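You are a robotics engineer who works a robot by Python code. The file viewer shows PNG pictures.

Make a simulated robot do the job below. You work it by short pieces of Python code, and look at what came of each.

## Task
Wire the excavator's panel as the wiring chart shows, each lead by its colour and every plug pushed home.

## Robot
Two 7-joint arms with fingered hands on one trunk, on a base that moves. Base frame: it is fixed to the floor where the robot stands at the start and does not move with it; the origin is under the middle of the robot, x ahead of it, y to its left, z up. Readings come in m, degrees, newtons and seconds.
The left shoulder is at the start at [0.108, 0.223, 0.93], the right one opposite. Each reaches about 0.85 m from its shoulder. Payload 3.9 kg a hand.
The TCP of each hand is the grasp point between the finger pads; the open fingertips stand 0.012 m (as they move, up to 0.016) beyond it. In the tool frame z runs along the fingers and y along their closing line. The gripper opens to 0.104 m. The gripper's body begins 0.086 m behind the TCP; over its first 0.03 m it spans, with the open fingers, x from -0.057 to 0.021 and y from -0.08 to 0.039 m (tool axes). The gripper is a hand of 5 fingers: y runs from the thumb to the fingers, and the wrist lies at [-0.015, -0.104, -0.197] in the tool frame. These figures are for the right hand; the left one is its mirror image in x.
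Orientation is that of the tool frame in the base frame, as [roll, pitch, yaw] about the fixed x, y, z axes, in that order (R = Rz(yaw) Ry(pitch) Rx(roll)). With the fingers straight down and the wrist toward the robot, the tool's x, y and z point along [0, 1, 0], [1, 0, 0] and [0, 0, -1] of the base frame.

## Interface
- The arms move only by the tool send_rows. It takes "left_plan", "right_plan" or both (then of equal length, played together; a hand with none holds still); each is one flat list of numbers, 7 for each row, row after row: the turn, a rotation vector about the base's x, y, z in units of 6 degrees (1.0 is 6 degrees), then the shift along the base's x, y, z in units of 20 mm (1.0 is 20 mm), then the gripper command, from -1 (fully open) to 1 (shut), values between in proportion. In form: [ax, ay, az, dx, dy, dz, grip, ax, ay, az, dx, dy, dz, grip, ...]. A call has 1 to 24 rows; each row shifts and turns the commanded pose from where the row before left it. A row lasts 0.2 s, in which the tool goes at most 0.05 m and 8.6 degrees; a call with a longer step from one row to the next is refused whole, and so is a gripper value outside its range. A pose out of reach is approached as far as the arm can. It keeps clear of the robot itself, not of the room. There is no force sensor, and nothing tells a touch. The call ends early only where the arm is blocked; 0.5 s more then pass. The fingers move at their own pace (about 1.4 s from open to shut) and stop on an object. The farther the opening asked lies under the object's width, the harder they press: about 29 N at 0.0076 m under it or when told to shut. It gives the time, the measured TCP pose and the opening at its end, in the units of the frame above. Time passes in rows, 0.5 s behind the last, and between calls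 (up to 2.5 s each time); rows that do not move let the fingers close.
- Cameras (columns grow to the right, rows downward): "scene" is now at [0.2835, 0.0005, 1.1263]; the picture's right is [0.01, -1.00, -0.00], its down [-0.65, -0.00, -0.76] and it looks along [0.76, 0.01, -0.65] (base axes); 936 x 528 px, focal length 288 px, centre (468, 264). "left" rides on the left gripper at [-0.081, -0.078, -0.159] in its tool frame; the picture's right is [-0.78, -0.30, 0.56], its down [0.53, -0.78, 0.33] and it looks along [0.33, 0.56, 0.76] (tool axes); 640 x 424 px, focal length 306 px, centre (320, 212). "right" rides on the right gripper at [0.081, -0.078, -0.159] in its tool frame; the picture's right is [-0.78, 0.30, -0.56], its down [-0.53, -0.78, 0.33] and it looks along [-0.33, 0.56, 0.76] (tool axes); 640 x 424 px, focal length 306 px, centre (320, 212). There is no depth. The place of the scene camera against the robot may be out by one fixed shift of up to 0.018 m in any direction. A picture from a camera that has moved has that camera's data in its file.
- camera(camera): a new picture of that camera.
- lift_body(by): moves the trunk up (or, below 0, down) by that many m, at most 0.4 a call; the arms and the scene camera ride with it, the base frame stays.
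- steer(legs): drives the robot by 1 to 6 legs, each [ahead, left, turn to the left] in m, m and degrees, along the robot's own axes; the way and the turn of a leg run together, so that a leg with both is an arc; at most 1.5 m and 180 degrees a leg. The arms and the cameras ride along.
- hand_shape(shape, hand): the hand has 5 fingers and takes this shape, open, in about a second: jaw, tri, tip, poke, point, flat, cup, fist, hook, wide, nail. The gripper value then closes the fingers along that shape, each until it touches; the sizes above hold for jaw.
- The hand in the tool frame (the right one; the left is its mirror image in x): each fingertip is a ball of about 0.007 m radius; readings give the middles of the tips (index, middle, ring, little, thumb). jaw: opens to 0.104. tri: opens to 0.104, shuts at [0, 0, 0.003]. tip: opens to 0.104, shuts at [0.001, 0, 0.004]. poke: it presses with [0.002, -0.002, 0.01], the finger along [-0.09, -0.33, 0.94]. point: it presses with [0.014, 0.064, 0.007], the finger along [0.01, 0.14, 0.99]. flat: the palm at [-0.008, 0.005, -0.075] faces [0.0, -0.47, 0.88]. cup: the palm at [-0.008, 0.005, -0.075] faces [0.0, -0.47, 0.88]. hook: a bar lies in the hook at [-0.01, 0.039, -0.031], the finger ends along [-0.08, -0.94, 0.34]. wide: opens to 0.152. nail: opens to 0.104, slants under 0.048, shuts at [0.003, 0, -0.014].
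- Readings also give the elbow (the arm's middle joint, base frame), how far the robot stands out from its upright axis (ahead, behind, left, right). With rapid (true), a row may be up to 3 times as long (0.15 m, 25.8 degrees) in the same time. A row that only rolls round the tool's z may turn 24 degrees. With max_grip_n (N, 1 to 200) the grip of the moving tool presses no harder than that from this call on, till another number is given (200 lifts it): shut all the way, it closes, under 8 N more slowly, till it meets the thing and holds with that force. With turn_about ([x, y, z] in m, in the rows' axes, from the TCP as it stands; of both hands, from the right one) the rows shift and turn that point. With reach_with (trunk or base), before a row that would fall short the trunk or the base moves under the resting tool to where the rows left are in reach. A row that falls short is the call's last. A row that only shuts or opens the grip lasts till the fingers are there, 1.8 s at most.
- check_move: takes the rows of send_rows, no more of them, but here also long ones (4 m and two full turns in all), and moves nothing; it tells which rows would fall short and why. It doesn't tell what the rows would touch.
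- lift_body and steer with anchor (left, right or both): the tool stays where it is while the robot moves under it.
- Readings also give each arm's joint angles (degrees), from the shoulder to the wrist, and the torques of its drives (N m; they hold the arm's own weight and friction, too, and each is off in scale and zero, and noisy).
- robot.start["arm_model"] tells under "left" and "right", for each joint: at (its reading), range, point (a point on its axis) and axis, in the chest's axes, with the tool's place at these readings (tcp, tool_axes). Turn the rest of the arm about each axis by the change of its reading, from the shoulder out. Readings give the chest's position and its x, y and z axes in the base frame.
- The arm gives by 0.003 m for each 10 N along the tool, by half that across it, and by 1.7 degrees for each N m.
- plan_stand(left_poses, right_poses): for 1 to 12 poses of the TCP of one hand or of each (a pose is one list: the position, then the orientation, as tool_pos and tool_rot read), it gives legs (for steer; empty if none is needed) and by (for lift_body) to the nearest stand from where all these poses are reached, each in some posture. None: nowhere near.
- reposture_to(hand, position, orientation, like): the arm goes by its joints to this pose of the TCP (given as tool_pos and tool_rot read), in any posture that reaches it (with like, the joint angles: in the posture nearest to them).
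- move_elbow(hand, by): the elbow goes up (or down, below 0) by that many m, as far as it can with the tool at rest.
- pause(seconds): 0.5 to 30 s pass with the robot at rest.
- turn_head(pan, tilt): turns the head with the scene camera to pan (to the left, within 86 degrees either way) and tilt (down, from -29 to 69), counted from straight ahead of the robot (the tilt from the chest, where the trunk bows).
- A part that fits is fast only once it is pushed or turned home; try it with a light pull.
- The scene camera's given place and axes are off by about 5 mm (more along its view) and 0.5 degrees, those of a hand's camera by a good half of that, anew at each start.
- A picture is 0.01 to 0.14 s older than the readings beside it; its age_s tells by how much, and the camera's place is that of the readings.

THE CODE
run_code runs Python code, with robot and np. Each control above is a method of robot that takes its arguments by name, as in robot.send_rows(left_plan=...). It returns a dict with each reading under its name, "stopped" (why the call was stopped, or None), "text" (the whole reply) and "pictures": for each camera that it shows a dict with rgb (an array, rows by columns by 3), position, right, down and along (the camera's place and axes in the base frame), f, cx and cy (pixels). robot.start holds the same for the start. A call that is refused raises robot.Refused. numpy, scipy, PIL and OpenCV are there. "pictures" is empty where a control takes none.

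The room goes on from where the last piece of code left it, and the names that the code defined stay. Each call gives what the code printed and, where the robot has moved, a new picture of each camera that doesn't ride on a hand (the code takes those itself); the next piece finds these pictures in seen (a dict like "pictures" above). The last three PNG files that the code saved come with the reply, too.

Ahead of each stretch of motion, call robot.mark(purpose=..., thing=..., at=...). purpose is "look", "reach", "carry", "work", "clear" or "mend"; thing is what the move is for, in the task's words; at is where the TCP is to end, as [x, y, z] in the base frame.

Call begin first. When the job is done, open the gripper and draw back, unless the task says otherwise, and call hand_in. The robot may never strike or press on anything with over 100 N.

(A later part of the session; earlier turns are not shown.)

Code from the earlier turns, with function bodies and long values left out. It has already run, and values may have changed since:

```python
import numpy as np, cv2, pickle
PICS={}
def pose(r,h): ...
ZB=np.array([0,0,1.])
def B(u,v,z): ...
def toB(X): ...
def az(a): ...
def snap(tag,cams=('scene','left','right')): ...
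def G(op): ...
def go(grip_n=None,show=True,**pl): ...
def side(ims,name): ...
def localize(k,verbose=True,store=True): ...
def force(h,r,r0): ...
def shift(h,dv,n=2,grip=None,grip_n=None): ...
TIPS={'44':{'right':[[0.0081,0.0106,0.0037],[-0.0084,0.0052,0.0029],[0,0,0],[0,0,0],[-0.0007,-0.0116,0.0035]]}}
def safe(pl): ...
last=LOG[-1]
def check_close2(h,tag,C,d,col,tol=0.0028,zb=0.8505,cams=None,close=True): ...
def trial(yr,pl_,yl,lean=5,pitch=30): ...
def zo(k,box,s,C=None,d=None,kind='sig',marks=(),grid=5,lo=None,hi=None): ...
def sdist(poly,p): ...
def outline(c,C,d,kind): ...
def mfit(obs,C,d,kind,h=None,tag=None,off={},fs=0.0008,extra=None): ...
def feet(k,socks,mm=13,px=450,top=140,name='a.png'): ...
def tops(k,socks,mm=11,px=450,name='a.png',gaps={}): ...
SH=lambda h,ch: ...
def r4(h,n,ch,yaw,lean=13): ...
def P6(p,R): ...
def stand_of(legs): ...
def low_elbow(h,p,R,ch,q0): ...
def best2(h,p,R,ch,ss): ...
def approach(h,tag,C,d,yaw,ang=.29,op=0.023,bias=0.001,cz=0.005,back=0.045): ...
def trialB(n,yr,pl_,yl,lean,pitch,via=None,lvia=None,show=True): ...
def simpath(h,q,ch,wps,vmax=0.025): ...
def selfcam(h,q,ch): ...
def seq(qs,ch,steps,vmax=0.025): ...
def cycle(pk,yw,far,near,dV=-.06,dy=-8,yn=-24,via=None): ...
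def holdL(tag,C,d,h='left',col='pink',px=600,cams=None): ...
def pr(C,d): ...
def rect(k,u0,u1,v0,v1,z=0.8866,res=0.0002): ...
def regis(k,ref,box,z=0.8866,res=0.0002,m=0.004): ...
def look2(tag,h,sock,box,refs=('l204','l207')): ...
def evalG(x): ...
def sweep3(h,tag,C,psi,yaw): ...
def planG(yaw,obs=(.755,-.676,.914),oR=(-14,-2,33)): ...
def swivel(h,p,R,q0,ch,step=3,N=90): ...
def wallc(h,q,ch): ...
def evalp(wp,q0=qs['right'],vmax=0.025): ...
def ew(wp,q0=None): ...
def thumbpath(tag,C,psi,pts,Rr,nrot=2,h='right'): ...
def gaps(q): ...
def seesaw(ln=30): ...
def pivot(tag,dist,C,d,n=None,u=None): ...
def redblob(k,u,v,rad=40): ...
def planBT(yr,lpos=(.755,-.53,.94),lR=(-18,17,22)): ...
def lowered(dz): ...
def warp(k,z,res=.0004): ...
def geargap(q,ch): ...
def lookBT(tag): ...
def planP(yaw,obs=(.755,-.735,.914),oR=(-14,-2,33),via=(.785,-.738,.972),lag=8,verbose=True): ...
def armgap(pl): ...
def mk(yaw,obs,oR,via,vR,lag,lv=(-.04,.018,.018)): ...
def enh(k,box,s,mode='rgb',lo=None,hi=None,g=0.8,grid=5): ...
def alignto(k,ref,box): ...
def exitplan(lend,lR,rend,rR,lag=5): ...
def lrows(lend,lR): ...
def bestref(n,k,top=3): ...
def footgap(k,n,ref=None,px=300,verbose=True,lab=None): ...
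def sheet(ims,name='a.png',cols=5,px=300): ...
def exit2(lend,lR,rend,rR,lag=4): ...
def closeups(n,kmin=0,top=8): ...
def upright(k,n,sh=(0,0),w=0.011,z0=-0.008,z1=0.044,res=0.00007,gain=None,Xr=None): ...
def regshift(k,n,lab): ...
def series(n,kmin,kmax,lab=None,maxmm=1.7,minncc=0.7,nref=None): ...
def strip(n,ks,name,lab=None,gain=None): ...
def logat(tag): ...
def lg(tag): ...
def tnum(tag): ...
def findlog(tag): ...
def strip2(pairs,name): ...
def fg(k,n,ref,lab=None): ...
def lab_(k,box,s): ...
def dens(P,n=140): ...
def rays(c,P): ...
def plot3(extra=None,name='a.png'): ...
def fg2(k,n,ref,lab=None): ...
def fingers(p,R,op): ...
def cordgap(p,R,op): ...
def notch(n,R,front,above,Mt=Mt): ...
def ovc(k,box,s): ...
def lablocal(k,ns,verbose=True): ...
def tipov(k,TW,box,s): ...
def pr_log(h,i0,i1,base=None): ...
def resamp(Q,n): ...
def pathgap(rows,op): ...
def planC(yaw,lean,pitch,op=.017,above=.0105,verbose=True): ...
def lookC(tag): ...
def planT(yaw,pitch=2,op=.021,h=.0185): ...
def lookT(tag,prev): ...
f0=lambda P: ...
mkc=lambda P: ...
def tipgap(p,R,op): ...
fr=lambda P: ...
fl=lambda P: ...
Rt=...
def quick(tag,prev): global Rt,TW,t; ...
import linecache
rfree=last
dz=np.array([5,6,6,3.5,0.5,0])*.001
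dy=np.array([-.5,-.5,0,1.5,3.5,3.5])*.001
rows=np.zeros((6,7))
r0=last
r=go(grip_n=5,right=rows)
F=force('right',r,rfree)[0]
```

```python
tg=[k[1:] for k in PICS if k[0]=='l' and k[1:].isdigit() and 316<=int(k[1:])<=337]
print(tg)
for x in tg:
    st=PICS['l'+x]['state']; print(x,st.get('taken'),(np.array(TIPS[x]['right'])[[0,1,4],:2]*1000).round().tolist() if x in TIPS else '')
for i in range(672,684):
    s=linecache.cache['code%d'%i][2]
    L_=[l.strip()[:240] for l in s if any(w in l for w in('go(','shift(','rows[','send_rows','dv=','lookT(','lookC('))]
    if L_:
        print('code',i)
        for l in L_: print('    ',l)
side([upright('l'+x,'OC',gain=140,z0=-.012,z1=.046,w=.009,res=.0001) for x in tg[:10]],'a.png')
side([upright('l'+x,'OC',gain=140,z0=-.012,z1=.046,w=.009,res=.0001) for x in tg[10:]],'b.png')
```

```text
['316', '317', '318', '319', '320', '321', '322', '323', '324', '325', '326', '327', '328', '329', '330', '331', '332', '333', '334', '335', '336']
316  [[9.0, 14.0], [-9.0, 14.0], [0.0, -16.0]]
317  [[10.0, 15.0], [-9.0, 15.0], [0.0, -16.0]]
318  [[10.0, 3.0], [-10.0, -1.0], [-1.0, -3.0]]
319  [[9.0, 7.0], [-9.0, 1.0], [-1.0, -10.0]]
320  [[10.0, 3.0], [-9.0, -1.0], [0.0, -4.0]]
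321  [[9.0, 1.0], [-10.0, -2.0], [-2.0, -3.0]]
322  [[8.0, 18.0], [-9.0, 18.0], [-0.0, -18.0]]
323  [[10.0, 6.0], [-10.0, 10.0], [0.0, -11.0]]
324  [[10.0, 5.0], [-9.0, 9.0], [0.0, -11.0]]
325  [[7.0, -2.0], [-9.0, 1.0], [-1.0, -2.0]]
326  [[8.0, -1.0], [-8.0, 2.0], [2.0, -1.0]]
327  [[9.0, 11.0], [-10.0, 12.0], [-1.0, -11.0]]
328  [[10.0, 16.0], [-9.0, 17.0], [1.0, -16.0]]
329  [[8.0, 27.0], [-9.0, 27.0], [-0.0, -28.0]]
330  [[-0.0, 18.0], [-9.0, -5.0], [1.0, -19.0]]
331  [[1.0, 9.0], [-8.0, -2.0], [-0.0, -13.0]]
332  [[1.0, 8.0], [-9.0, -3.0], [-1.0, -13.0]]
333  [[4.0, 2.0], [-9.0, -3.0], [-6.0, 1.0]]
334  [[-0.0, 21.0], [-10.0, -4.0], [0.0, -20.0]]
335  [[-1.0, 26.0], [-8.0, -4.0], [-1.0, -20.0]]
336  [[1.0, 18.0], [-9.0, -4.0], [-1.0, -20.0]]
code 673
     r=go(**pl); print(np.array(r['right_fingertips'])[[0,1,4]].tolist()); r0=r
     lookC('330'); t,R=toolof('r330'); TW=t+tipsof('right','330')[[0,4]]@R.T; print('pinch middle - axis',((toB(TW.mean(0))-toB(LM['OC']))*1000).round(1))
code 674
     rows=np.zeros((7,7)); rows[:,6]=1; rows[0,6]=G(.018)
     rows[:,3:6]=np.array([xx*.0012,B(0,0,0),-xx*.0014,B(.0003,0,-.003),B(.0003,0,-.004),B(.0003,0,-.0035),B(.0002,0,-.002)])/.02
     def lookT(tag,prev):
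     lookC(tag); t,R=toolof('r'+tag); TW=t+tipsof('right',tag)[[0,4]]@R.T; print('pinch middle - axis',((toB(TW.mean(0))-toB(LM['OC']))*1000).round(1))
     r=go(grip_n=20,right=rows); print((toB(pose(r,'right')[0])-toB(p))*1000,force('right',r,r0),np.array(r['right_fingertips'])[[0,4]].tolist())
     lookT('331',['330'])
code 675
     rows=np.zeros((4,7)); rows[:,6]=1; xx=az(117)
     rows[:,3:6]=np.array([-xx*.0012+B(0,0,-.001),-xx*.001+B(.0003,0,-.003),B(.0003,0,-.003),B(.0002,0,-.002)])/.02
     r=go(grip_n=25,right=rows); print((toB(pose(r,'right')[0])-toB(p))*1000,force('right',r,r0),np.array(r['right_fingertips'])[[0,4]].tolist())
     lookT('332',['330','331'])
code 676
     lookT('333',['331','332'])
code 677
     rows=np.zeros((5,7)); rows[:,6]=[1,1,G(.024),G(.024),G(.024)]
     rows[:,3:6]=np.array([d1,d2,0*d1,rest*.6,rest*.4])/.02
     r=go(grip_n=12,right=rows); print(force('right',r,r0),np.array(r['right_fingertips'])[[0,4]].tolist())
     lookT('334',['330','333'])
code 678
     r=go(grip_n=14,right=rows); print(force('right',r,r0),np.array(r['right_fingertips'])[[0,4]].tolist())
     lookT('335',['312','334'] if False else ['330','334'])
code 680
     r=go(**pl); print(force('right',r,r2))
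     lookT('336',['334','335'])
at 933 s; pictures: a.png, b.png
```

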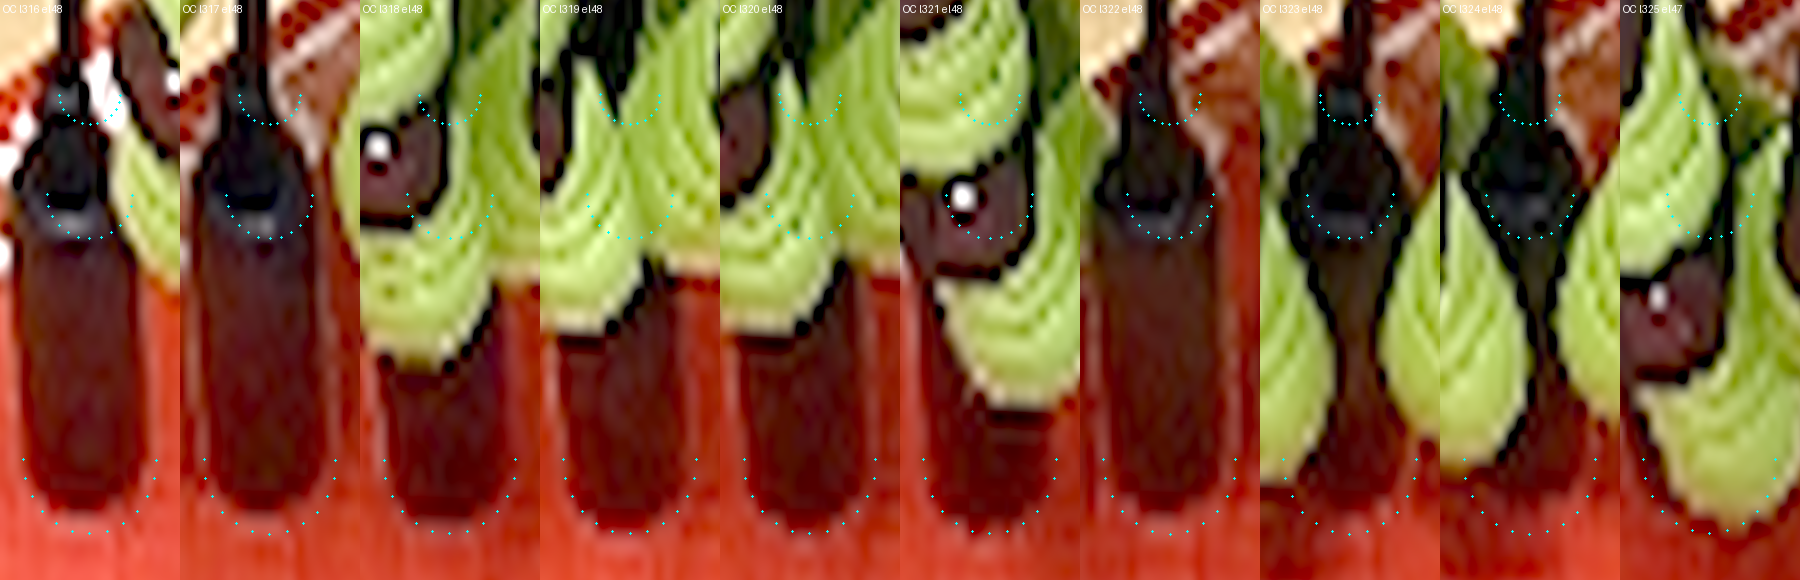

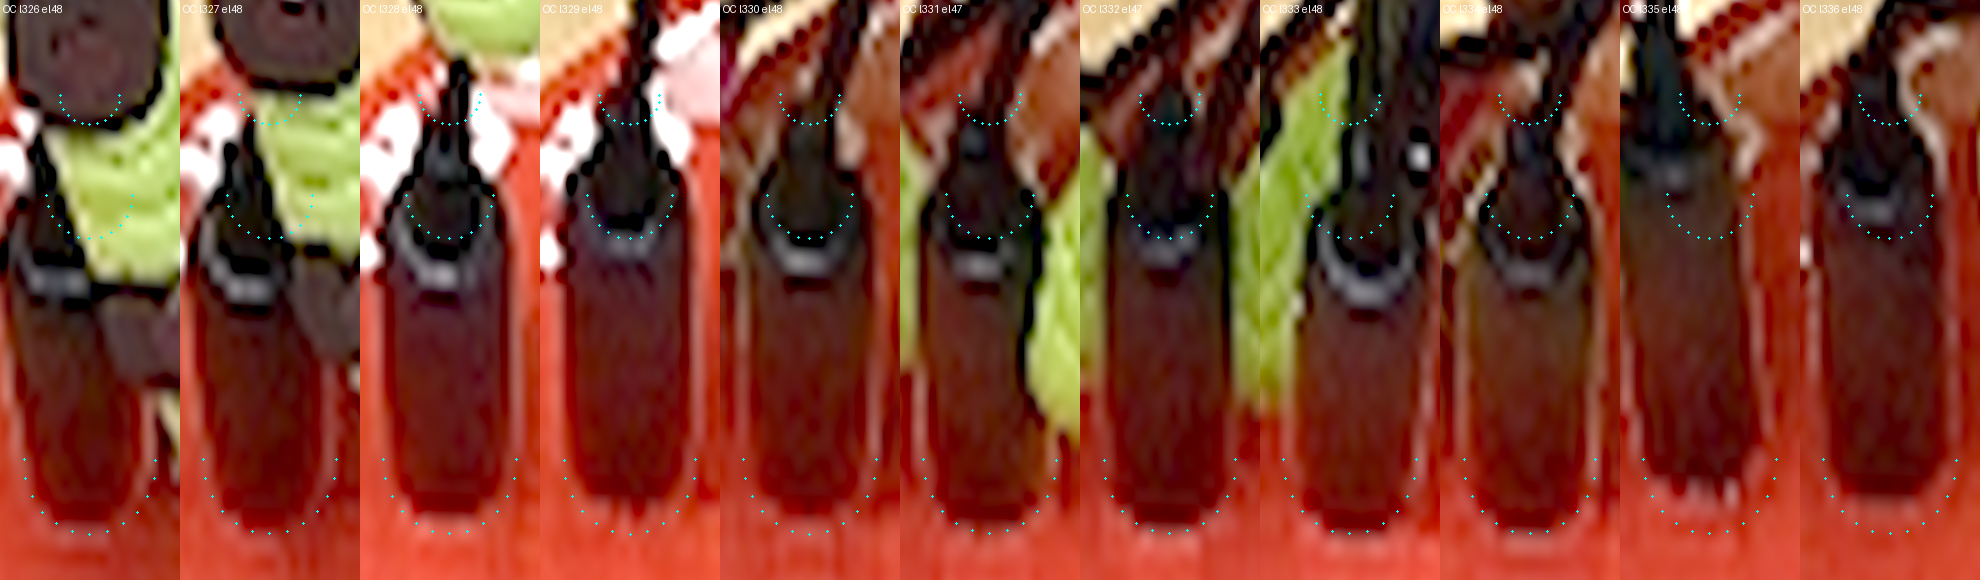

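```python
dv=Rt@np.array([-.0007,.0020,0]); dv[2]=-.0195
robot.mark(purpose='mend',thing='black plug in DRIVER OUT C',at=(pose(last,'right')[0]+dv).tolist())
rows=np.zeros((4,7)); rows[:,3:6]=np.outer([.25,.35,.28,.12],dv/.02); rows[:,3:5]=np.outer([.6,.4,0,0],dv[:2]/.02); rows[:,6]=G(.021)
pl=dict(right=rows)
if safe(pl):
    r=go(**pl); rfree=last; quick('357','356')
```

```text
safe
t 934.0 stopped None base [0.3949, -0.1463, 2.2] chest [0.378, -0.1483, 1.1803]
  right [0.9634, -0.2811, 0.9082] [174.5, 2.9, 140.3] open 0.0218 q [55.9, 40.0, -51.0, 91.2, 67.6, -60.7, -11.4] elbow [0.6495, -0.5604, 1.0349]
r357 4 pn [ 0.7 -0.4 -0.8] [-0.02 -0.02 -0.11] res 0.25
l357 5 pn [ 0.  -0.2 -0.5] [-0.05  0.01  0.06] res 0.13
OC r357 ref r199 ncc 0.98 shift [-0.25 -0.5 ] gap mm -0.1 mm/px 1.1
OC l357 ref l79 ncc 0.98 shift [0.125 0.125] gap mm 3.6 mm/px 2.1
socket axis in tool at tip height [-0.7 -1.5  2.9] tip height [0.0185 0.0212 0.0166]
at 935 s; pictures: scene, a.png, b.png
```

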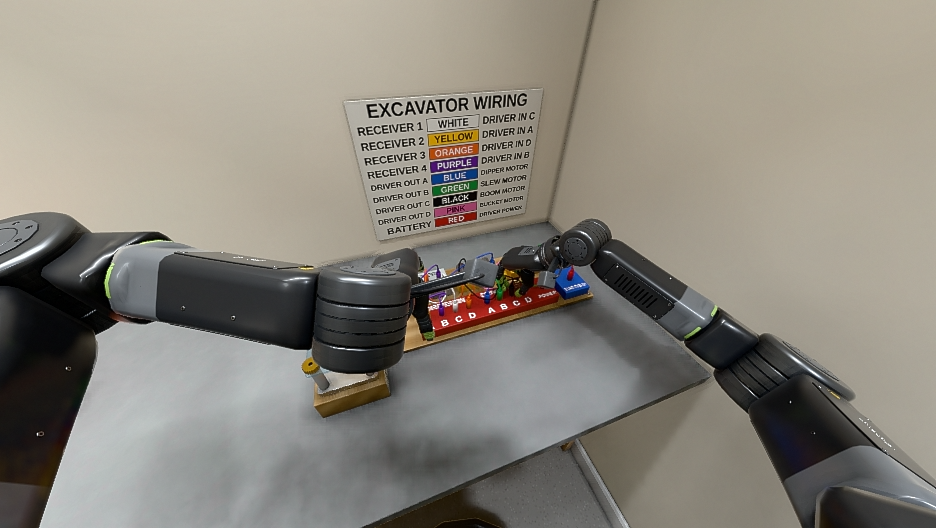

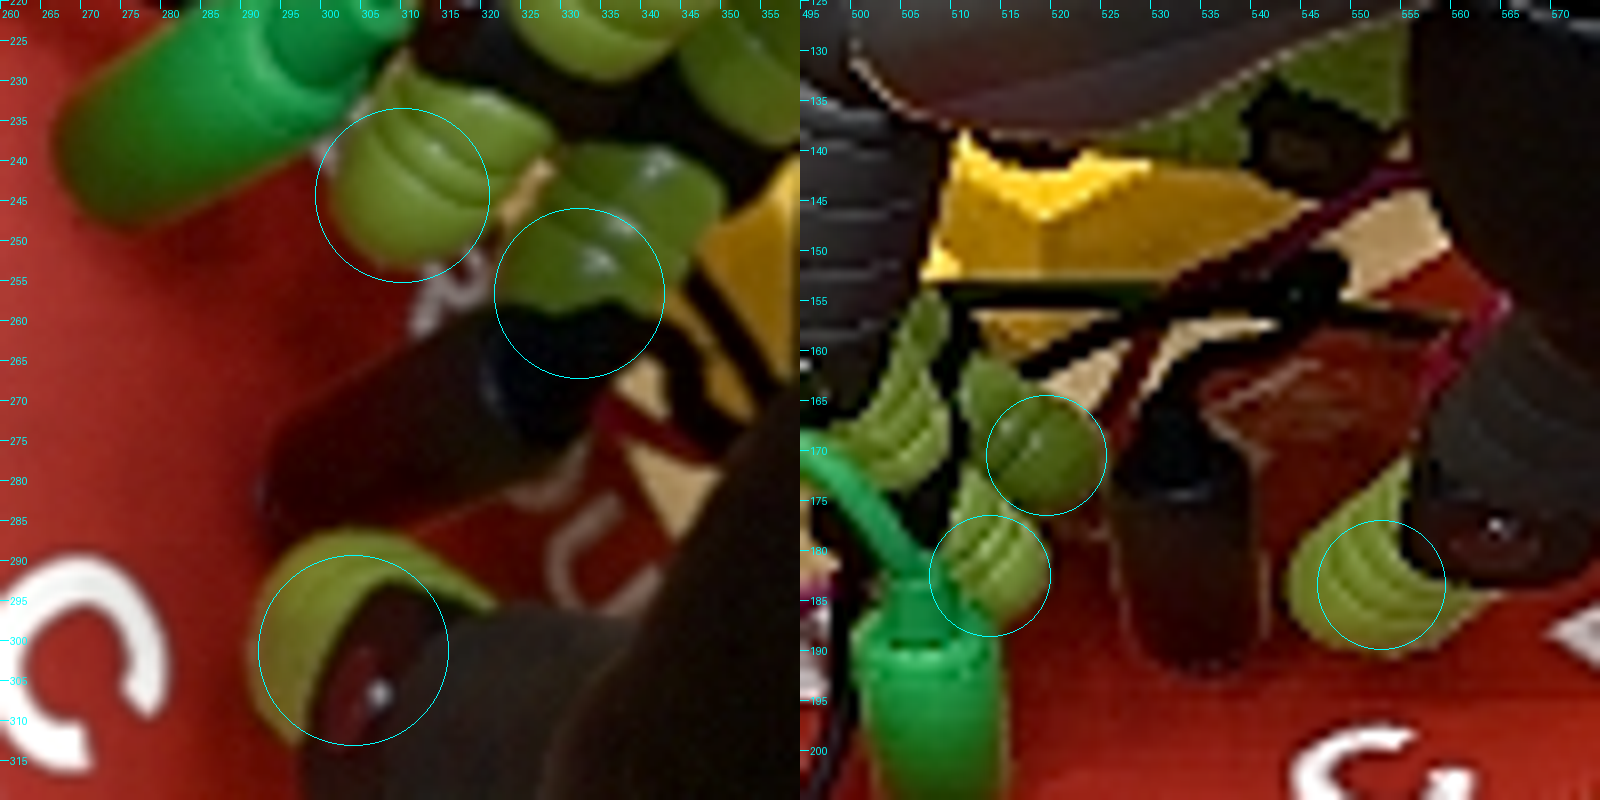

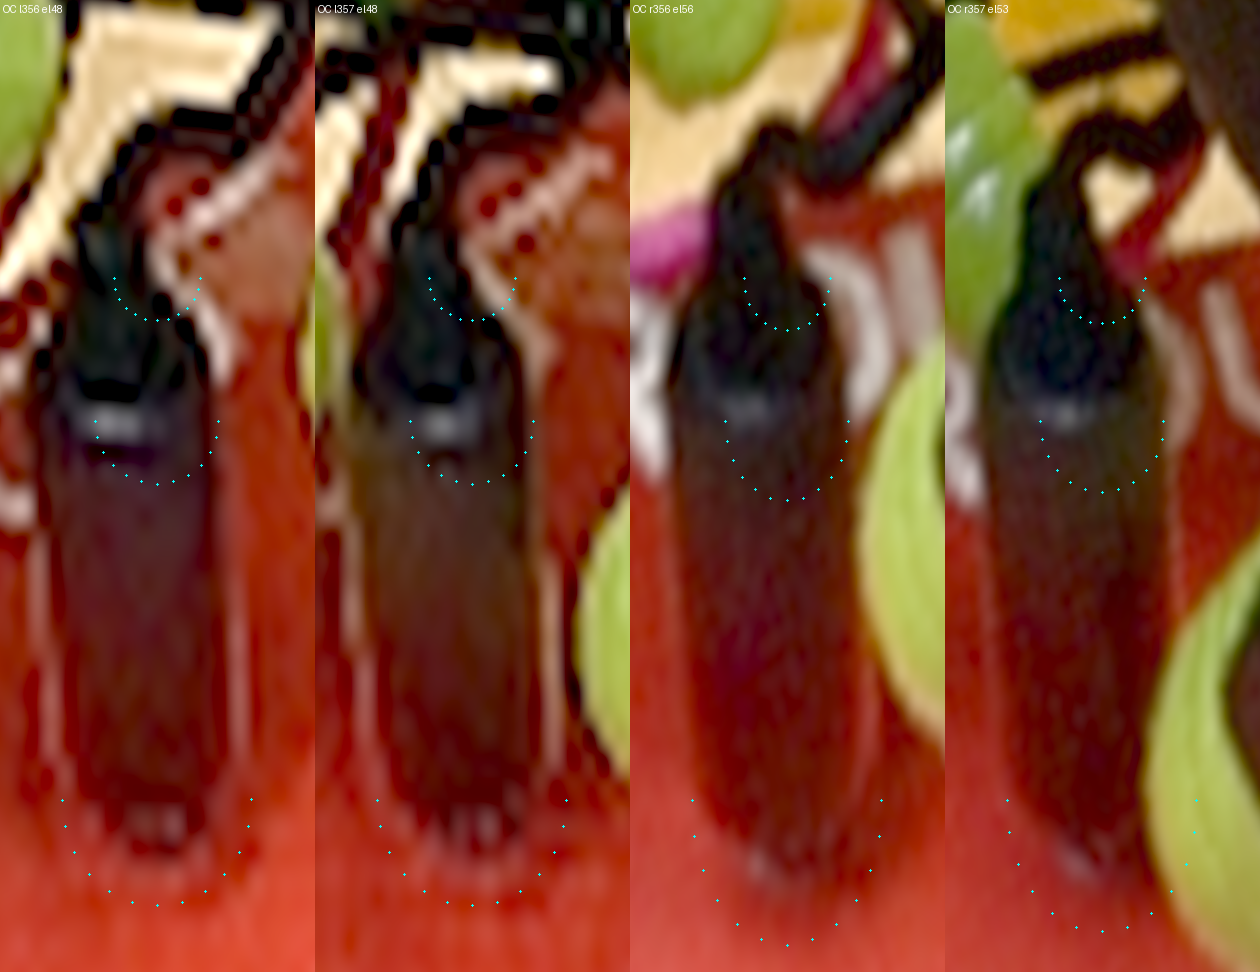

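```python
r=go(grip_n=6,show=False,right=np.array([[0,0,0,0,0,0,1.0]])); print(r['right_opening'],np.array(r['right_fingertips'])[[0,1,4]].tolist())
r=go(grip_n=13,show=False,right=np.array([[0,0,0,0,0,0,1.0]])); print(r['right_opening'],np.array(r['right_fingertips'])[[0,1,4]].tolist(),force('right',r,rfree)[0])
quick('358','357')
```

```text
t 937.9 stopped None base [0.3949, -0.1463, 2.2] chest [0.378, -0.1482, 1.1803]
0.0078 [[0.0084, 0.007, 0.0043], [-0.0091, 0.0095, 0.003], [-0.0001, -0.0139, 0.0035]]
t 938.7 stopped None base [0.3949, -0.1463, 2.2] chest [0.3781, -0.1485, 1.1803]
0.006 [[0.0084, 0.007, 0.0043], [-0.0094, 0.0079, 0.0036], [0.0, -0.0131, 0.0037]] [ 1.   0.1 -2. ]
r358 4 pn [ 0.7 -0.5 -0.7] [-0.01 -0.02 -0.07] res 0.09
l358 5 pn [-0.1 -0.3 -0.6] [-0.08  0.02  0.11] res 0.79
OC r358 ref r199 ncc 0.98 shift [ 0.125 -0.5  ] gap mm -0.6 mm/px 1.1
OC l358 ref l79 ncc 0.99 shift [0.125 0.125] gap mm 3.2 mm/px 2.1
socket axis in tool at tip height [-0.4 -1.2  3.7] tip height [0.0175 0.0191 0.0166]
at 939 s; pictures: scene, a.png, b.png
```

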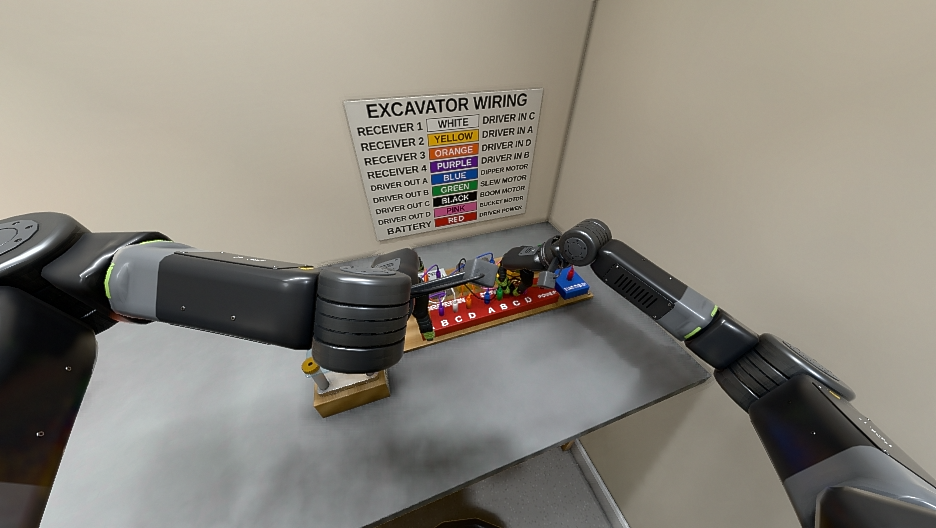

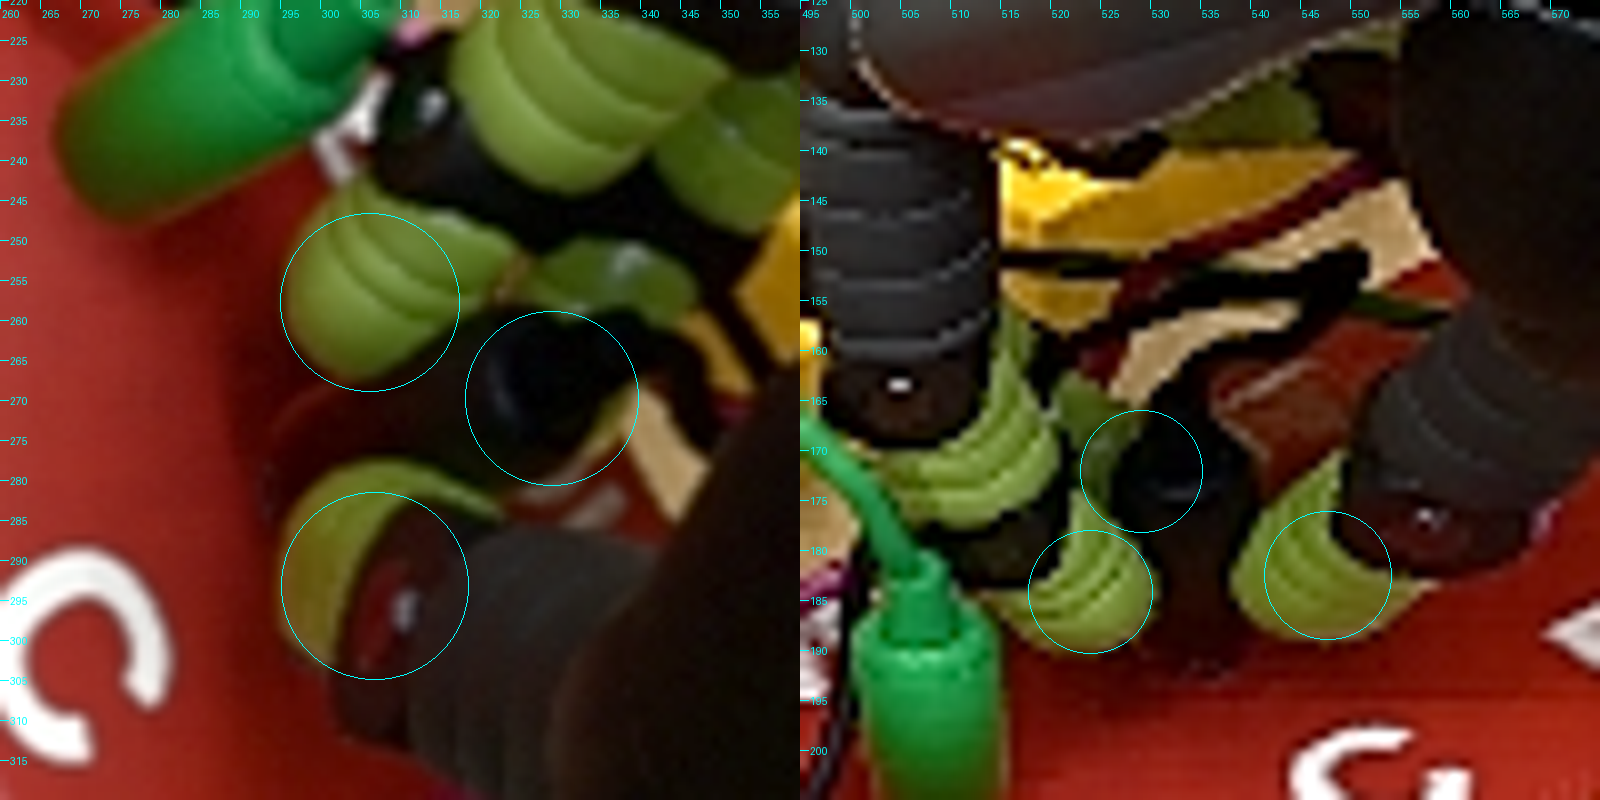

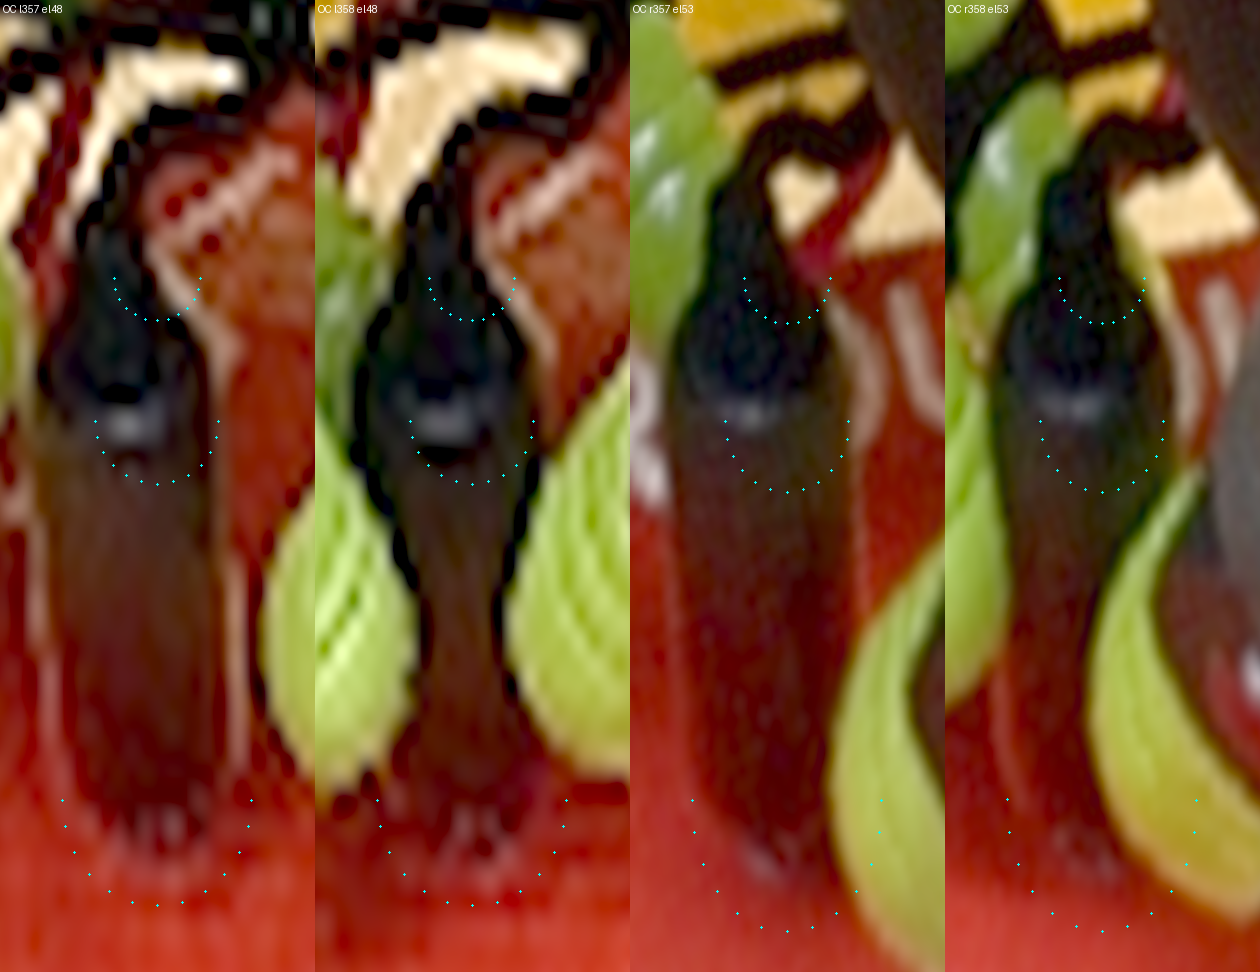

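```python
robot.mark(purpose='work',thing='black plug in DRIVER OUT C',at=(pose(last,'right')[0]-ZB*.005).tolist())
rows=np.zeros((5,7)); rows[:,3:6]=(np.outer([.7,.3,0,0,0],B(-.0012,-.0008,0))+np.outer([2,4.5,4.5,4,2.5],-ZB*.001))/.02; rows[:,6]=1
r0=last; r=go(show=False,right=rows); F=force('right',r,rfree)[0]
print('moved',(toB(pose(r,'right')[0]-pose(r0,'right')[0])*1000).round(1),'F',F,r['right_opening'],np.array(r['right_fingertips'])[[0,1,4]].tolist())
snap('359',('left',)); TIPS['359']={hh:last[hh+'_fingertips'] for hh in('left','right')}
short=.0175+(pose(r,'right')[0]-pose(r0,'right')[0])[2]; up=float(np.clip(short-.002,.003,.012)); print('short',short,'up',up)
r=shift('right',ZB*up,n=2,grip=1); print(force('right',r,rfree)[0])
quick('360','358'); localize('l359',verbose=False); lablocal('l359',['IA','IC','ID','OA','OB'],False)
side([upright(k,'OC',gain=140,z0=-.012,z1=.056,w=.011) for k in['l358','l359','l360','r358','r360']],'b.png')
```

```text
t 940.8 stopped None base [0.3948, -0.1463, 2.2] chest [0.3766, -0.1477, 1.1823]
moved [-0.4  0.7 -7.3] F [-0.6 -0.3 13.1] 0.0054 [[0.0084, 0.007, 0.0043], [-0.009, 0.0079, 0.0027], [0.0006, -0.0121, 0.0026]]
short 0.010200000000000028 up 0.008200000000000028
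t 942.0 stopped None base [0.3949, -0.1463, 2.2] chest [0.3779, -0.1502, 1.1817]
 moved mm [-1.7 -1.9  1.8] asked [0.  0.  8.2] F (array([ 0.6,  0.8, -9.8]), array([ 5.31,  0.05,  3.81,  1.43,  0.41,  0.78, -0.01])) open 0.0049 [[0.0084, 0.007, 0.0043], [-0.009, 0.0079, 0.0027], [0.0006, -0.0121, 0.0026]]
[0.  0.5 3.3]
r360 4 pn [-0.3  1.  -0.7] [0.01 0.04 0.  ] res 0.32
l360 5 pn [ 0.1  0.2 -0. ] [-0.05 -0.02  0.13] res 0.2
OC r360 ref r199 ncc 0.97 shift [-0.25 -0.75] gap mm -0.0 mm/px 1.1
OC l360 ref l79 ncc 0.98 shift [ 0.125 -0.25 ] gap mm -0.2 mm/px 2.1
socket axis in tool at tip height [-0.8  0.2  3.2] tip height [0.0107 0.0132 0.0109]
l359 5 pn [ 0.3 -0.2  1.4] [-0.01 -0.11 -0.05] res 0.14
at 943 s; pictures: scene, a.png, b.png
```

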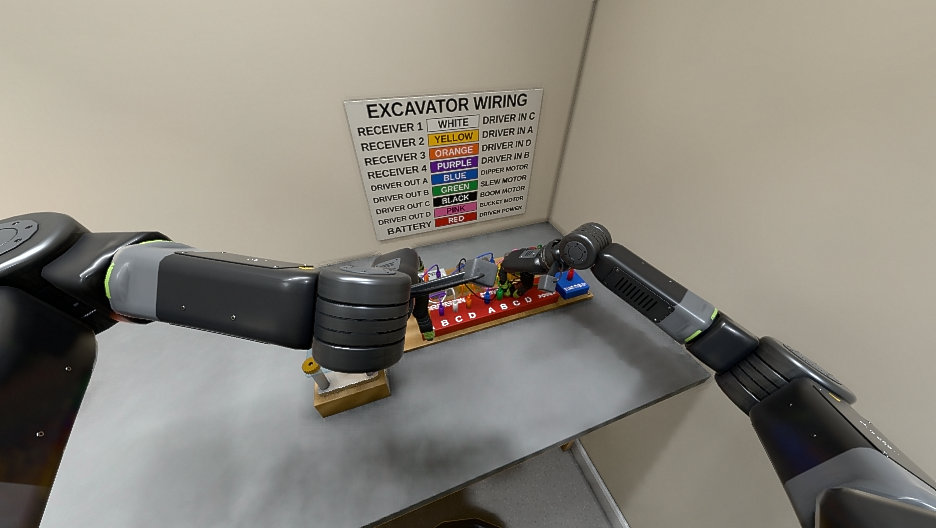

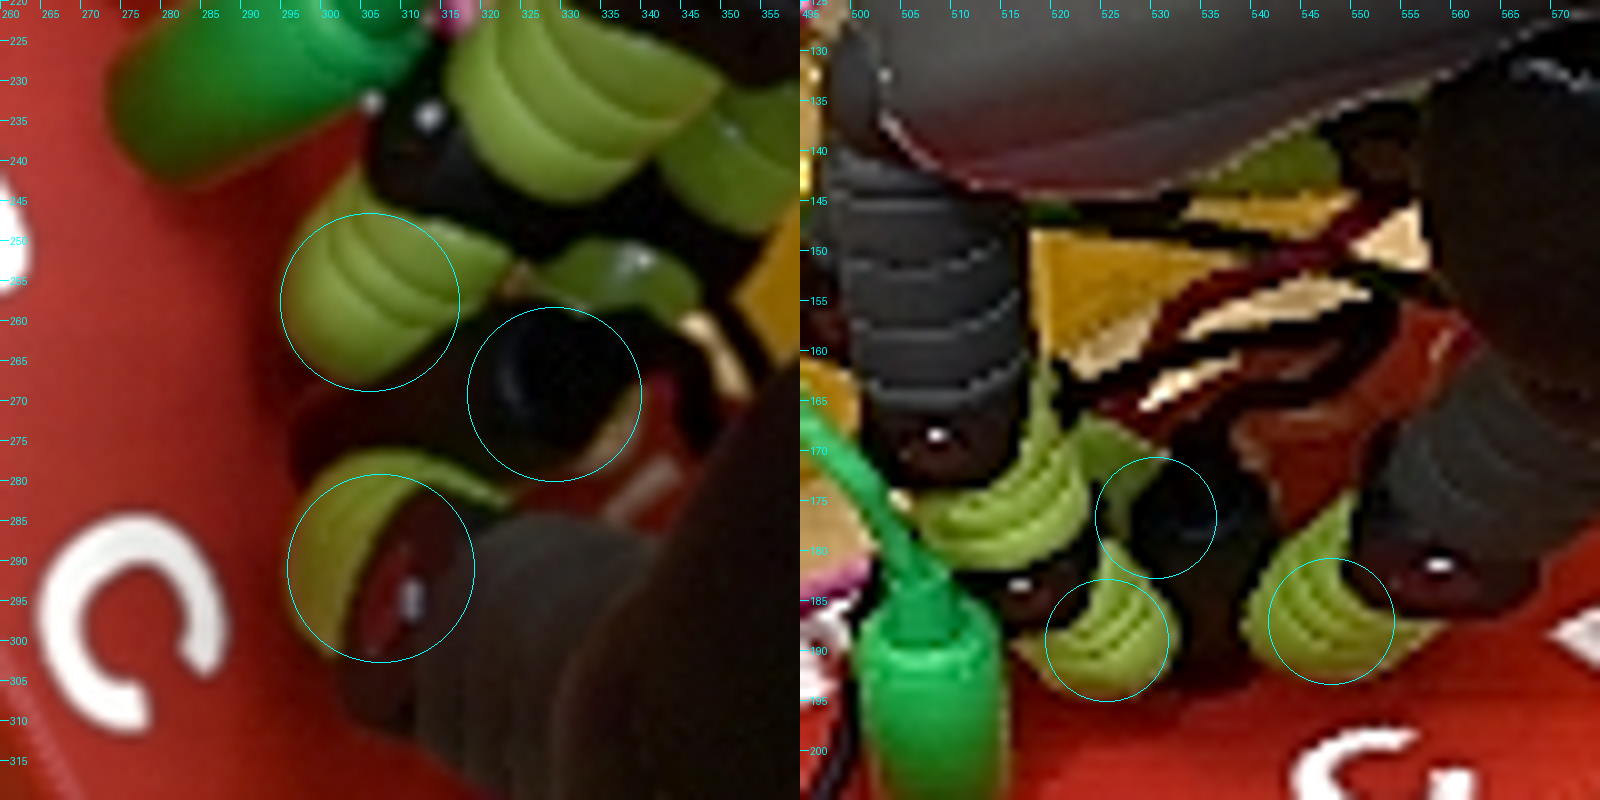

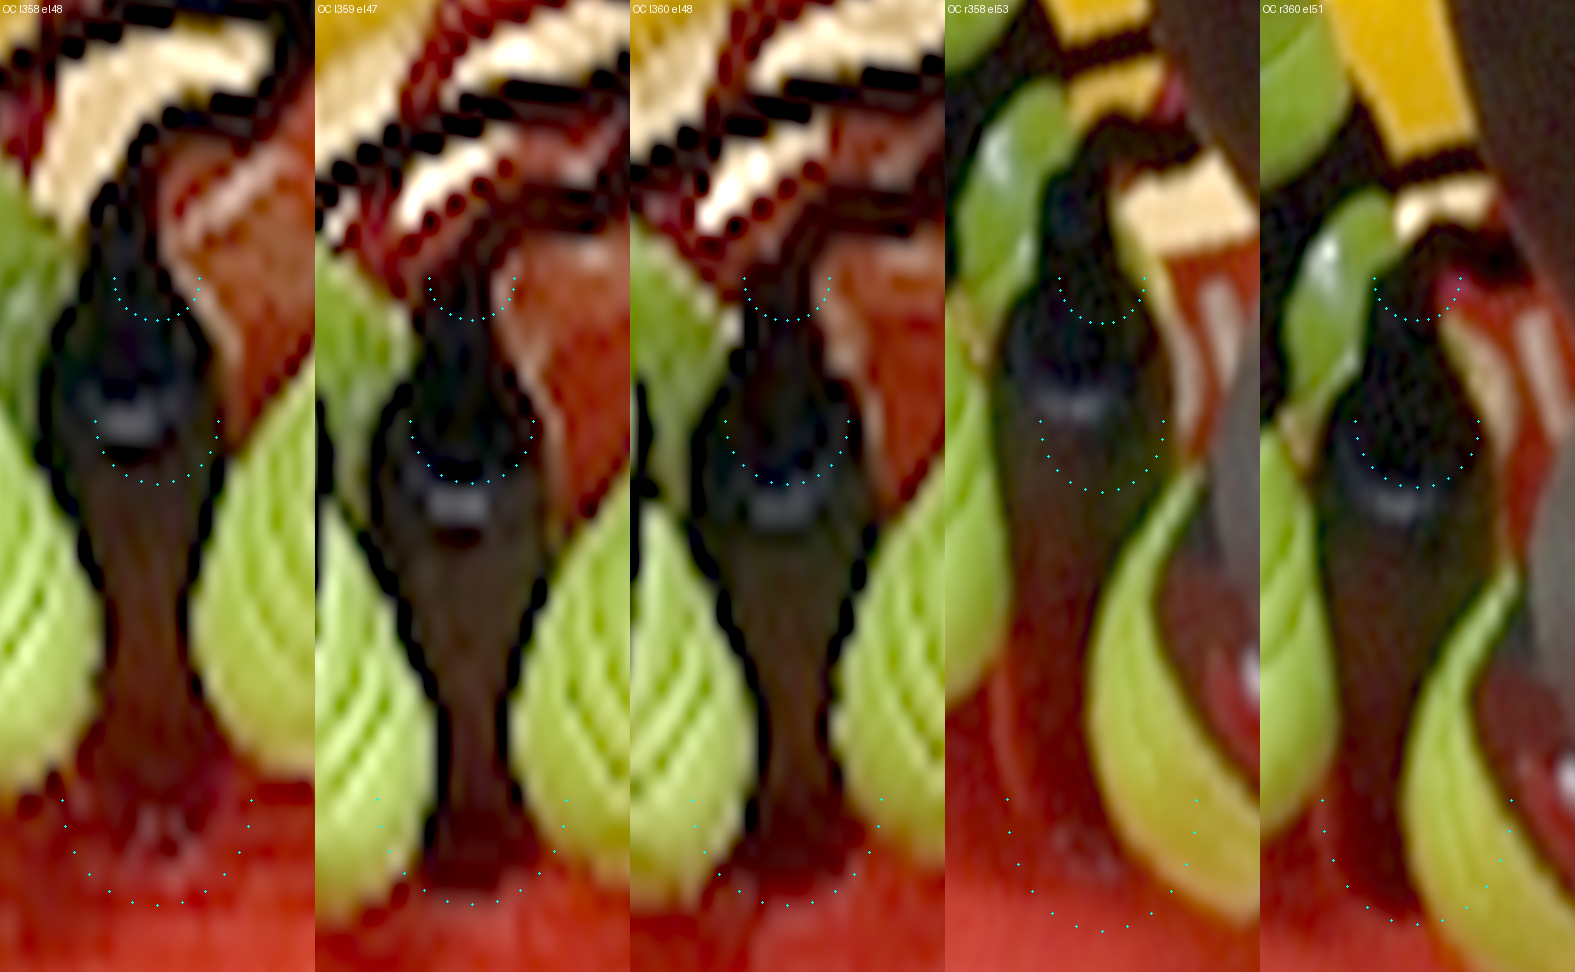

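```python
robot.mark(purpose='work',thing='black plug in DRIVER OUT C',at=(pose(last,'right')[0]+ZB*.001).tolist())
r=shift('right',ZB*.0052,n=2,grip=1); Fp=force('right',r,rfree)[0]; print('pull',Fp)
snap('361',('left',)); TIPS['361']={hh:last[hh+'_fingertips'] for hh in('left','right')}
r=shift('right',-ZB*.0035,n=1,grip=1); print('rest',force('right',r,rfree)[0])
quick('362','360'); localize('l361',verbose=False); lablocal('l361',['IA','IC','ID','OA','OB'],False)
side([upright(k,'OC',gain=140,z0=-.012,z1=.056,w=.011) for k in['l360','l361','l362','r360','r362']],'b.png')
```

```text
t 944.1 stopped None base [0.3949, -0.1463, 2.2] chest [0.3788, -0.1483, 1.182]
 moved mm [0.5 0.5 2. ] asked [0.  0.  5.2] F (array([ 2.6,  0.8, -8.9]), array([4.09, 0.43, 3.1 , 1.82, 0.11, 0.65, 0.06])) open 0.0016 [[0.0084, 0.007, 0.0043], [-0.0088, 0.0081, 0.005], [0.0006, -0.0121, 0.0026]]
pull [ 2.6  1.3 -5.6]
t 945.6 stopped None base [0.3949, -0.1463, 2.2] chest [0.3767, -0.1478, 1.1809]
 moved mm [ 0.3  0.1 -1.1] asked [ 0.   0.  -3.5] F (array([-3.9, -2.1,  9. ]), array([-3.68, -1.47, -3.28, -1.59, -0.1 , -0.71,  0.03])) open 0.0013 [[0.0089, 0.0062, 0.0044], [-0.0088, 0.0081, 0.005], [0.0006, -0.0121, 0.0026]]
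rest [-1.2 -0.8  3.4]
r362 4 pn [-0.8  0.  -0.3] [-0.03  0.03 -0.01] res 0.21
l362 5 pn [ 0.2  0.2 -0.1] [-0.04 -0.02  0.12] res 0.2
OC r362 ref r199 ncc 0.98 shift [-0.25 -0.75] gap mm 0.3 mm/px 1.1
OC l362 ref l79 ncc 0.98 shift [ 0.125 -0.125] gap mm 0.1 mm/px 2.1
socket axis in tool at tip height [-0.8  0.1  4. ] tip height [0.0116 0.0122 0.0121]
l361 5 pn [ 0.3  0.1 -0.2] [-0.05 -0.03  0.15] res 0.26
at 946 s; pictures: scene, a.png, b.png
```

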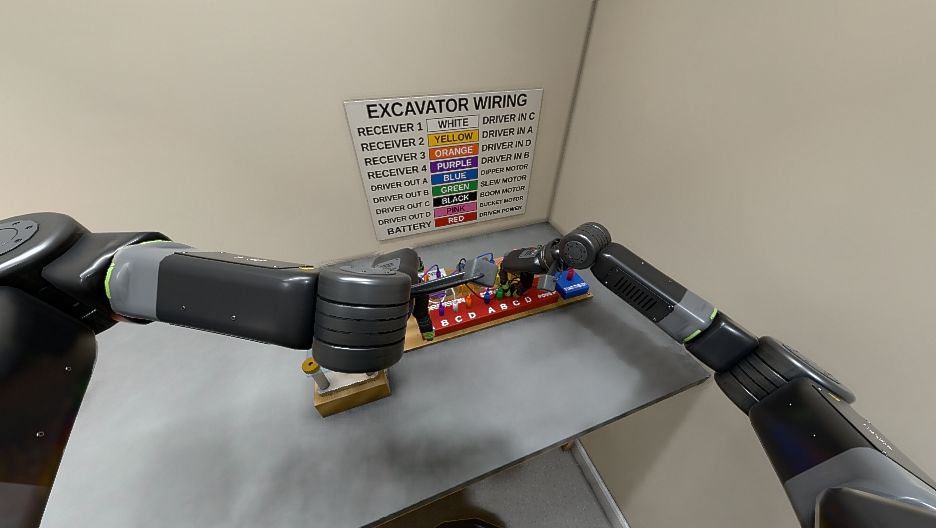

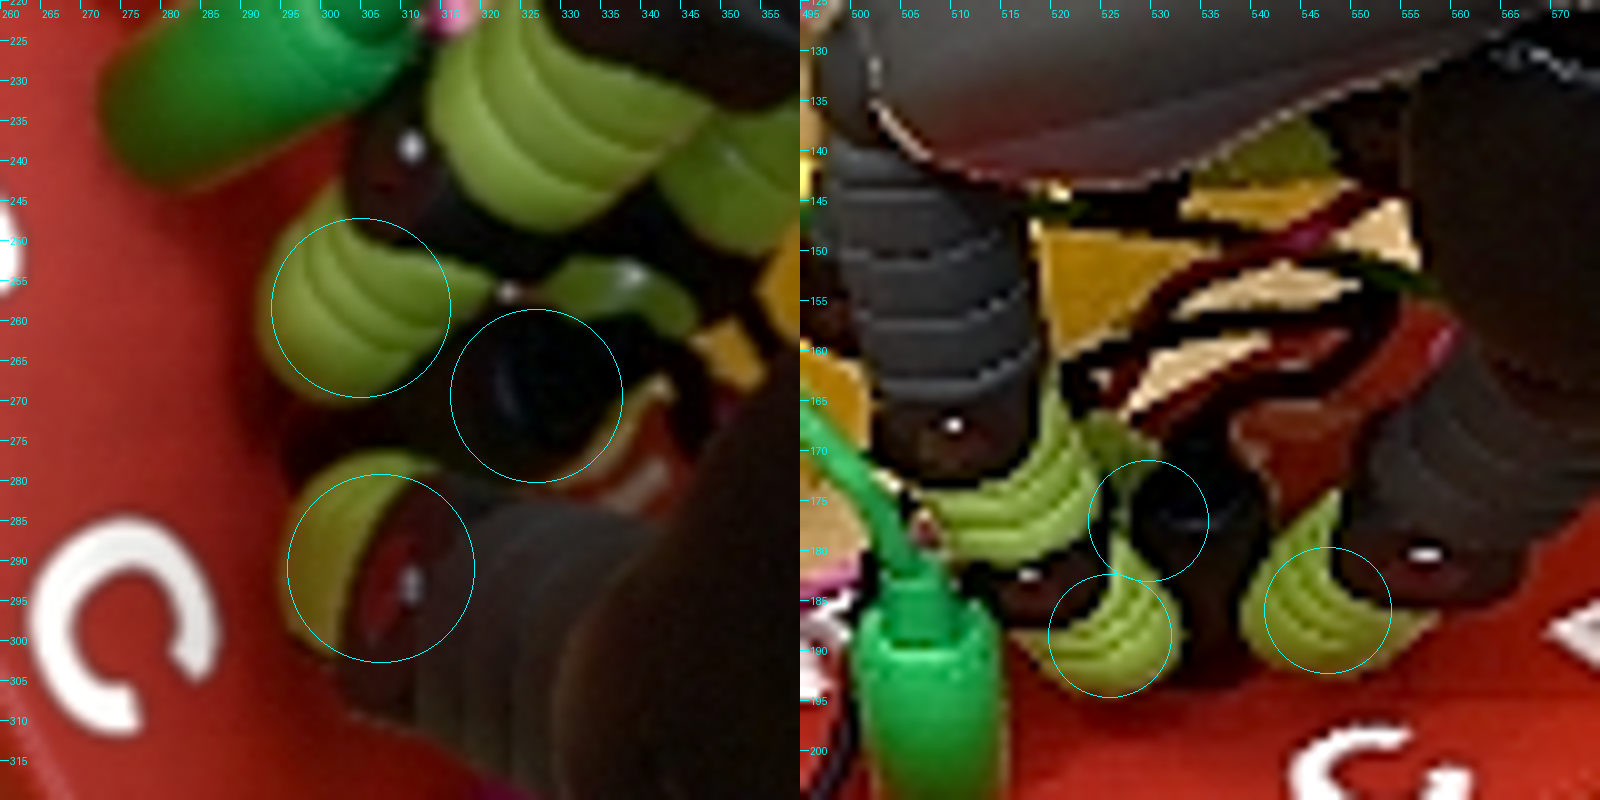

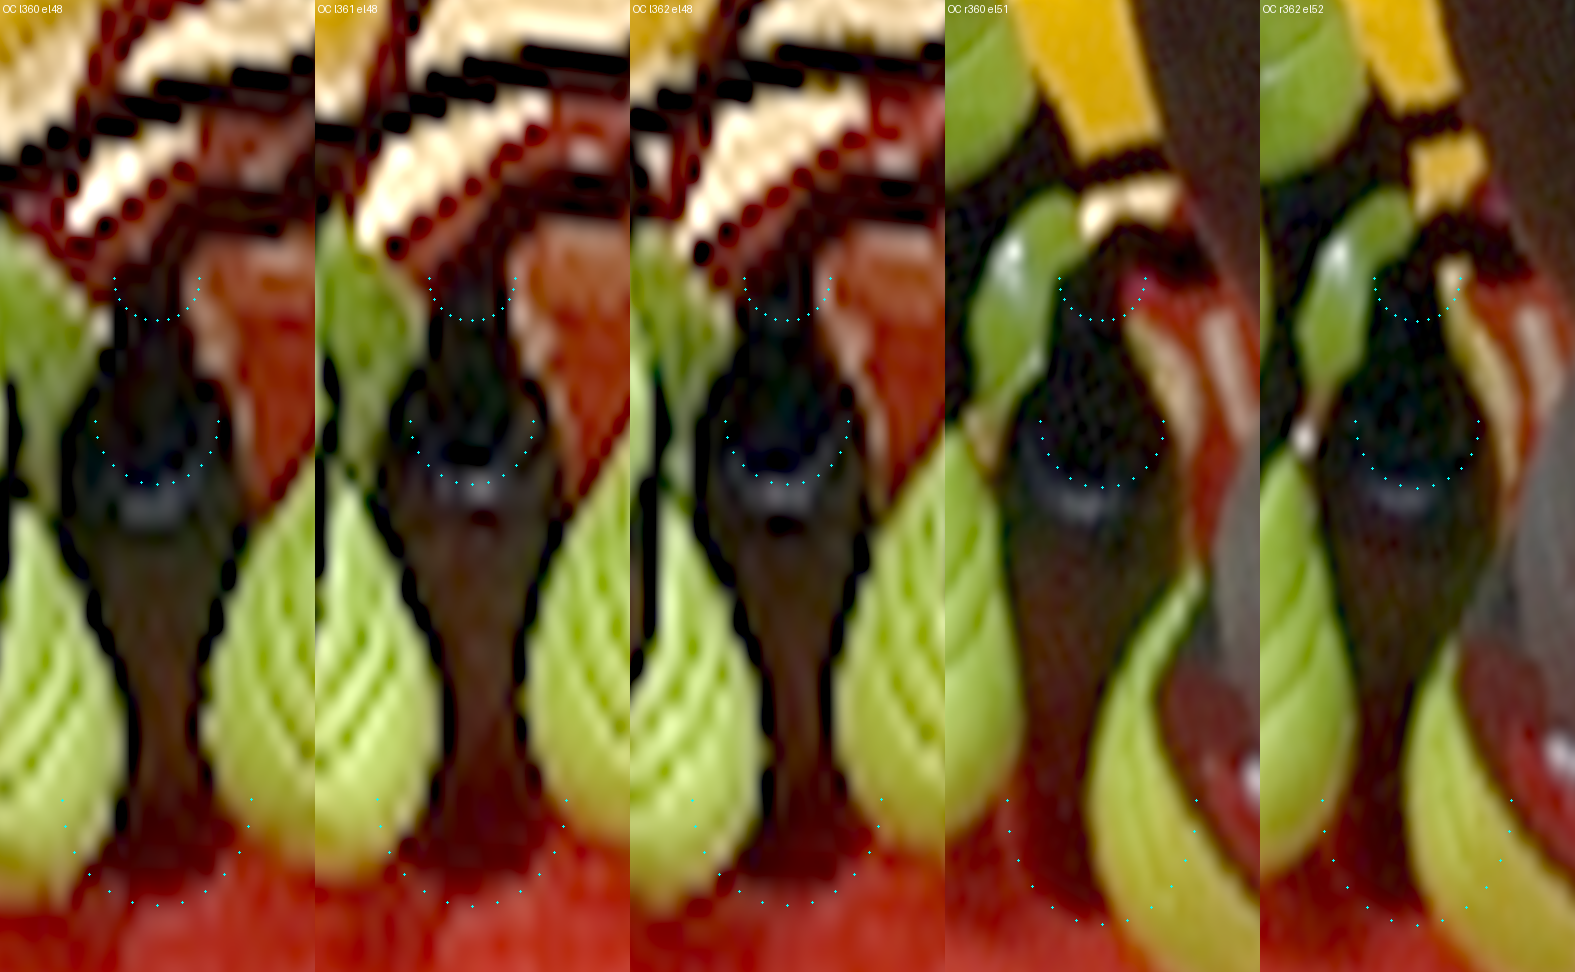

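```python
robot.mark(purpose='work',thing='black plug in DRIVER OUT C',at=(pose(last,'right')[0]-ZB*.001).tolist())
rows=np.zeros((7,7)); rows[:,5]=np.array([-3.5,-3,0,4,3.5,0,0])*.001/.02; rows[:,6]=[1,1,1,1,1,G(.021),G(.021)]
r=go(right=rows); print(force('right',r,rfree)[0],np.array(r['right_fingertips'])[[0,1,4]].tolist())
quick('363','360')
side([enh('r363',(225,190,385,340),5,g=0.55),enh('l363',(470,110,600,220),6,g=0.55)],'c.png')
```

```text
t 948.9 stopped None base [0.3949, -0.1463, 2.2] chest [0.3792, -0.1485, 1.181]
  right [0.9614, -0.2816, 0.902] [174.5, 2.9, 140.3] open 0.0224 q [55.6, 40.5, -52.0, 91.2, 67.6, -59.3, -11.4] elbow [0.6505, -0.5605, 1.0388]
[ 0.9  0.5 -0.3] [[0.0077, 0.0185, 0.0036], [-0.008, 0.0192, 0.0043], [-0.0004, -0.019, 0.0021]]
r363 4 pn [-0.8 -0.5  0.7] [ 0.    0.01 -0.03] res 0.18
l363 5 pn [ 0.2  0.2 -0.1] [-0.03 -0.02  0.11] res 0.2
OC r363 ref r199 ncc 0.96 shift [-0.375 -0.875] gap mm 0.4 mm/px 1.1
OC l363 ref l79 ncc 0.97 shift [ 0.125 -0.125] gap mm 0.4 mm/px 2.1
socket axis in tool at tip height [-1.5 -0.1  2.8] tip height [0.0127 0.0128 0.011 ]
at 949 s; pictures: scene, a.png, b.png, c.png
```

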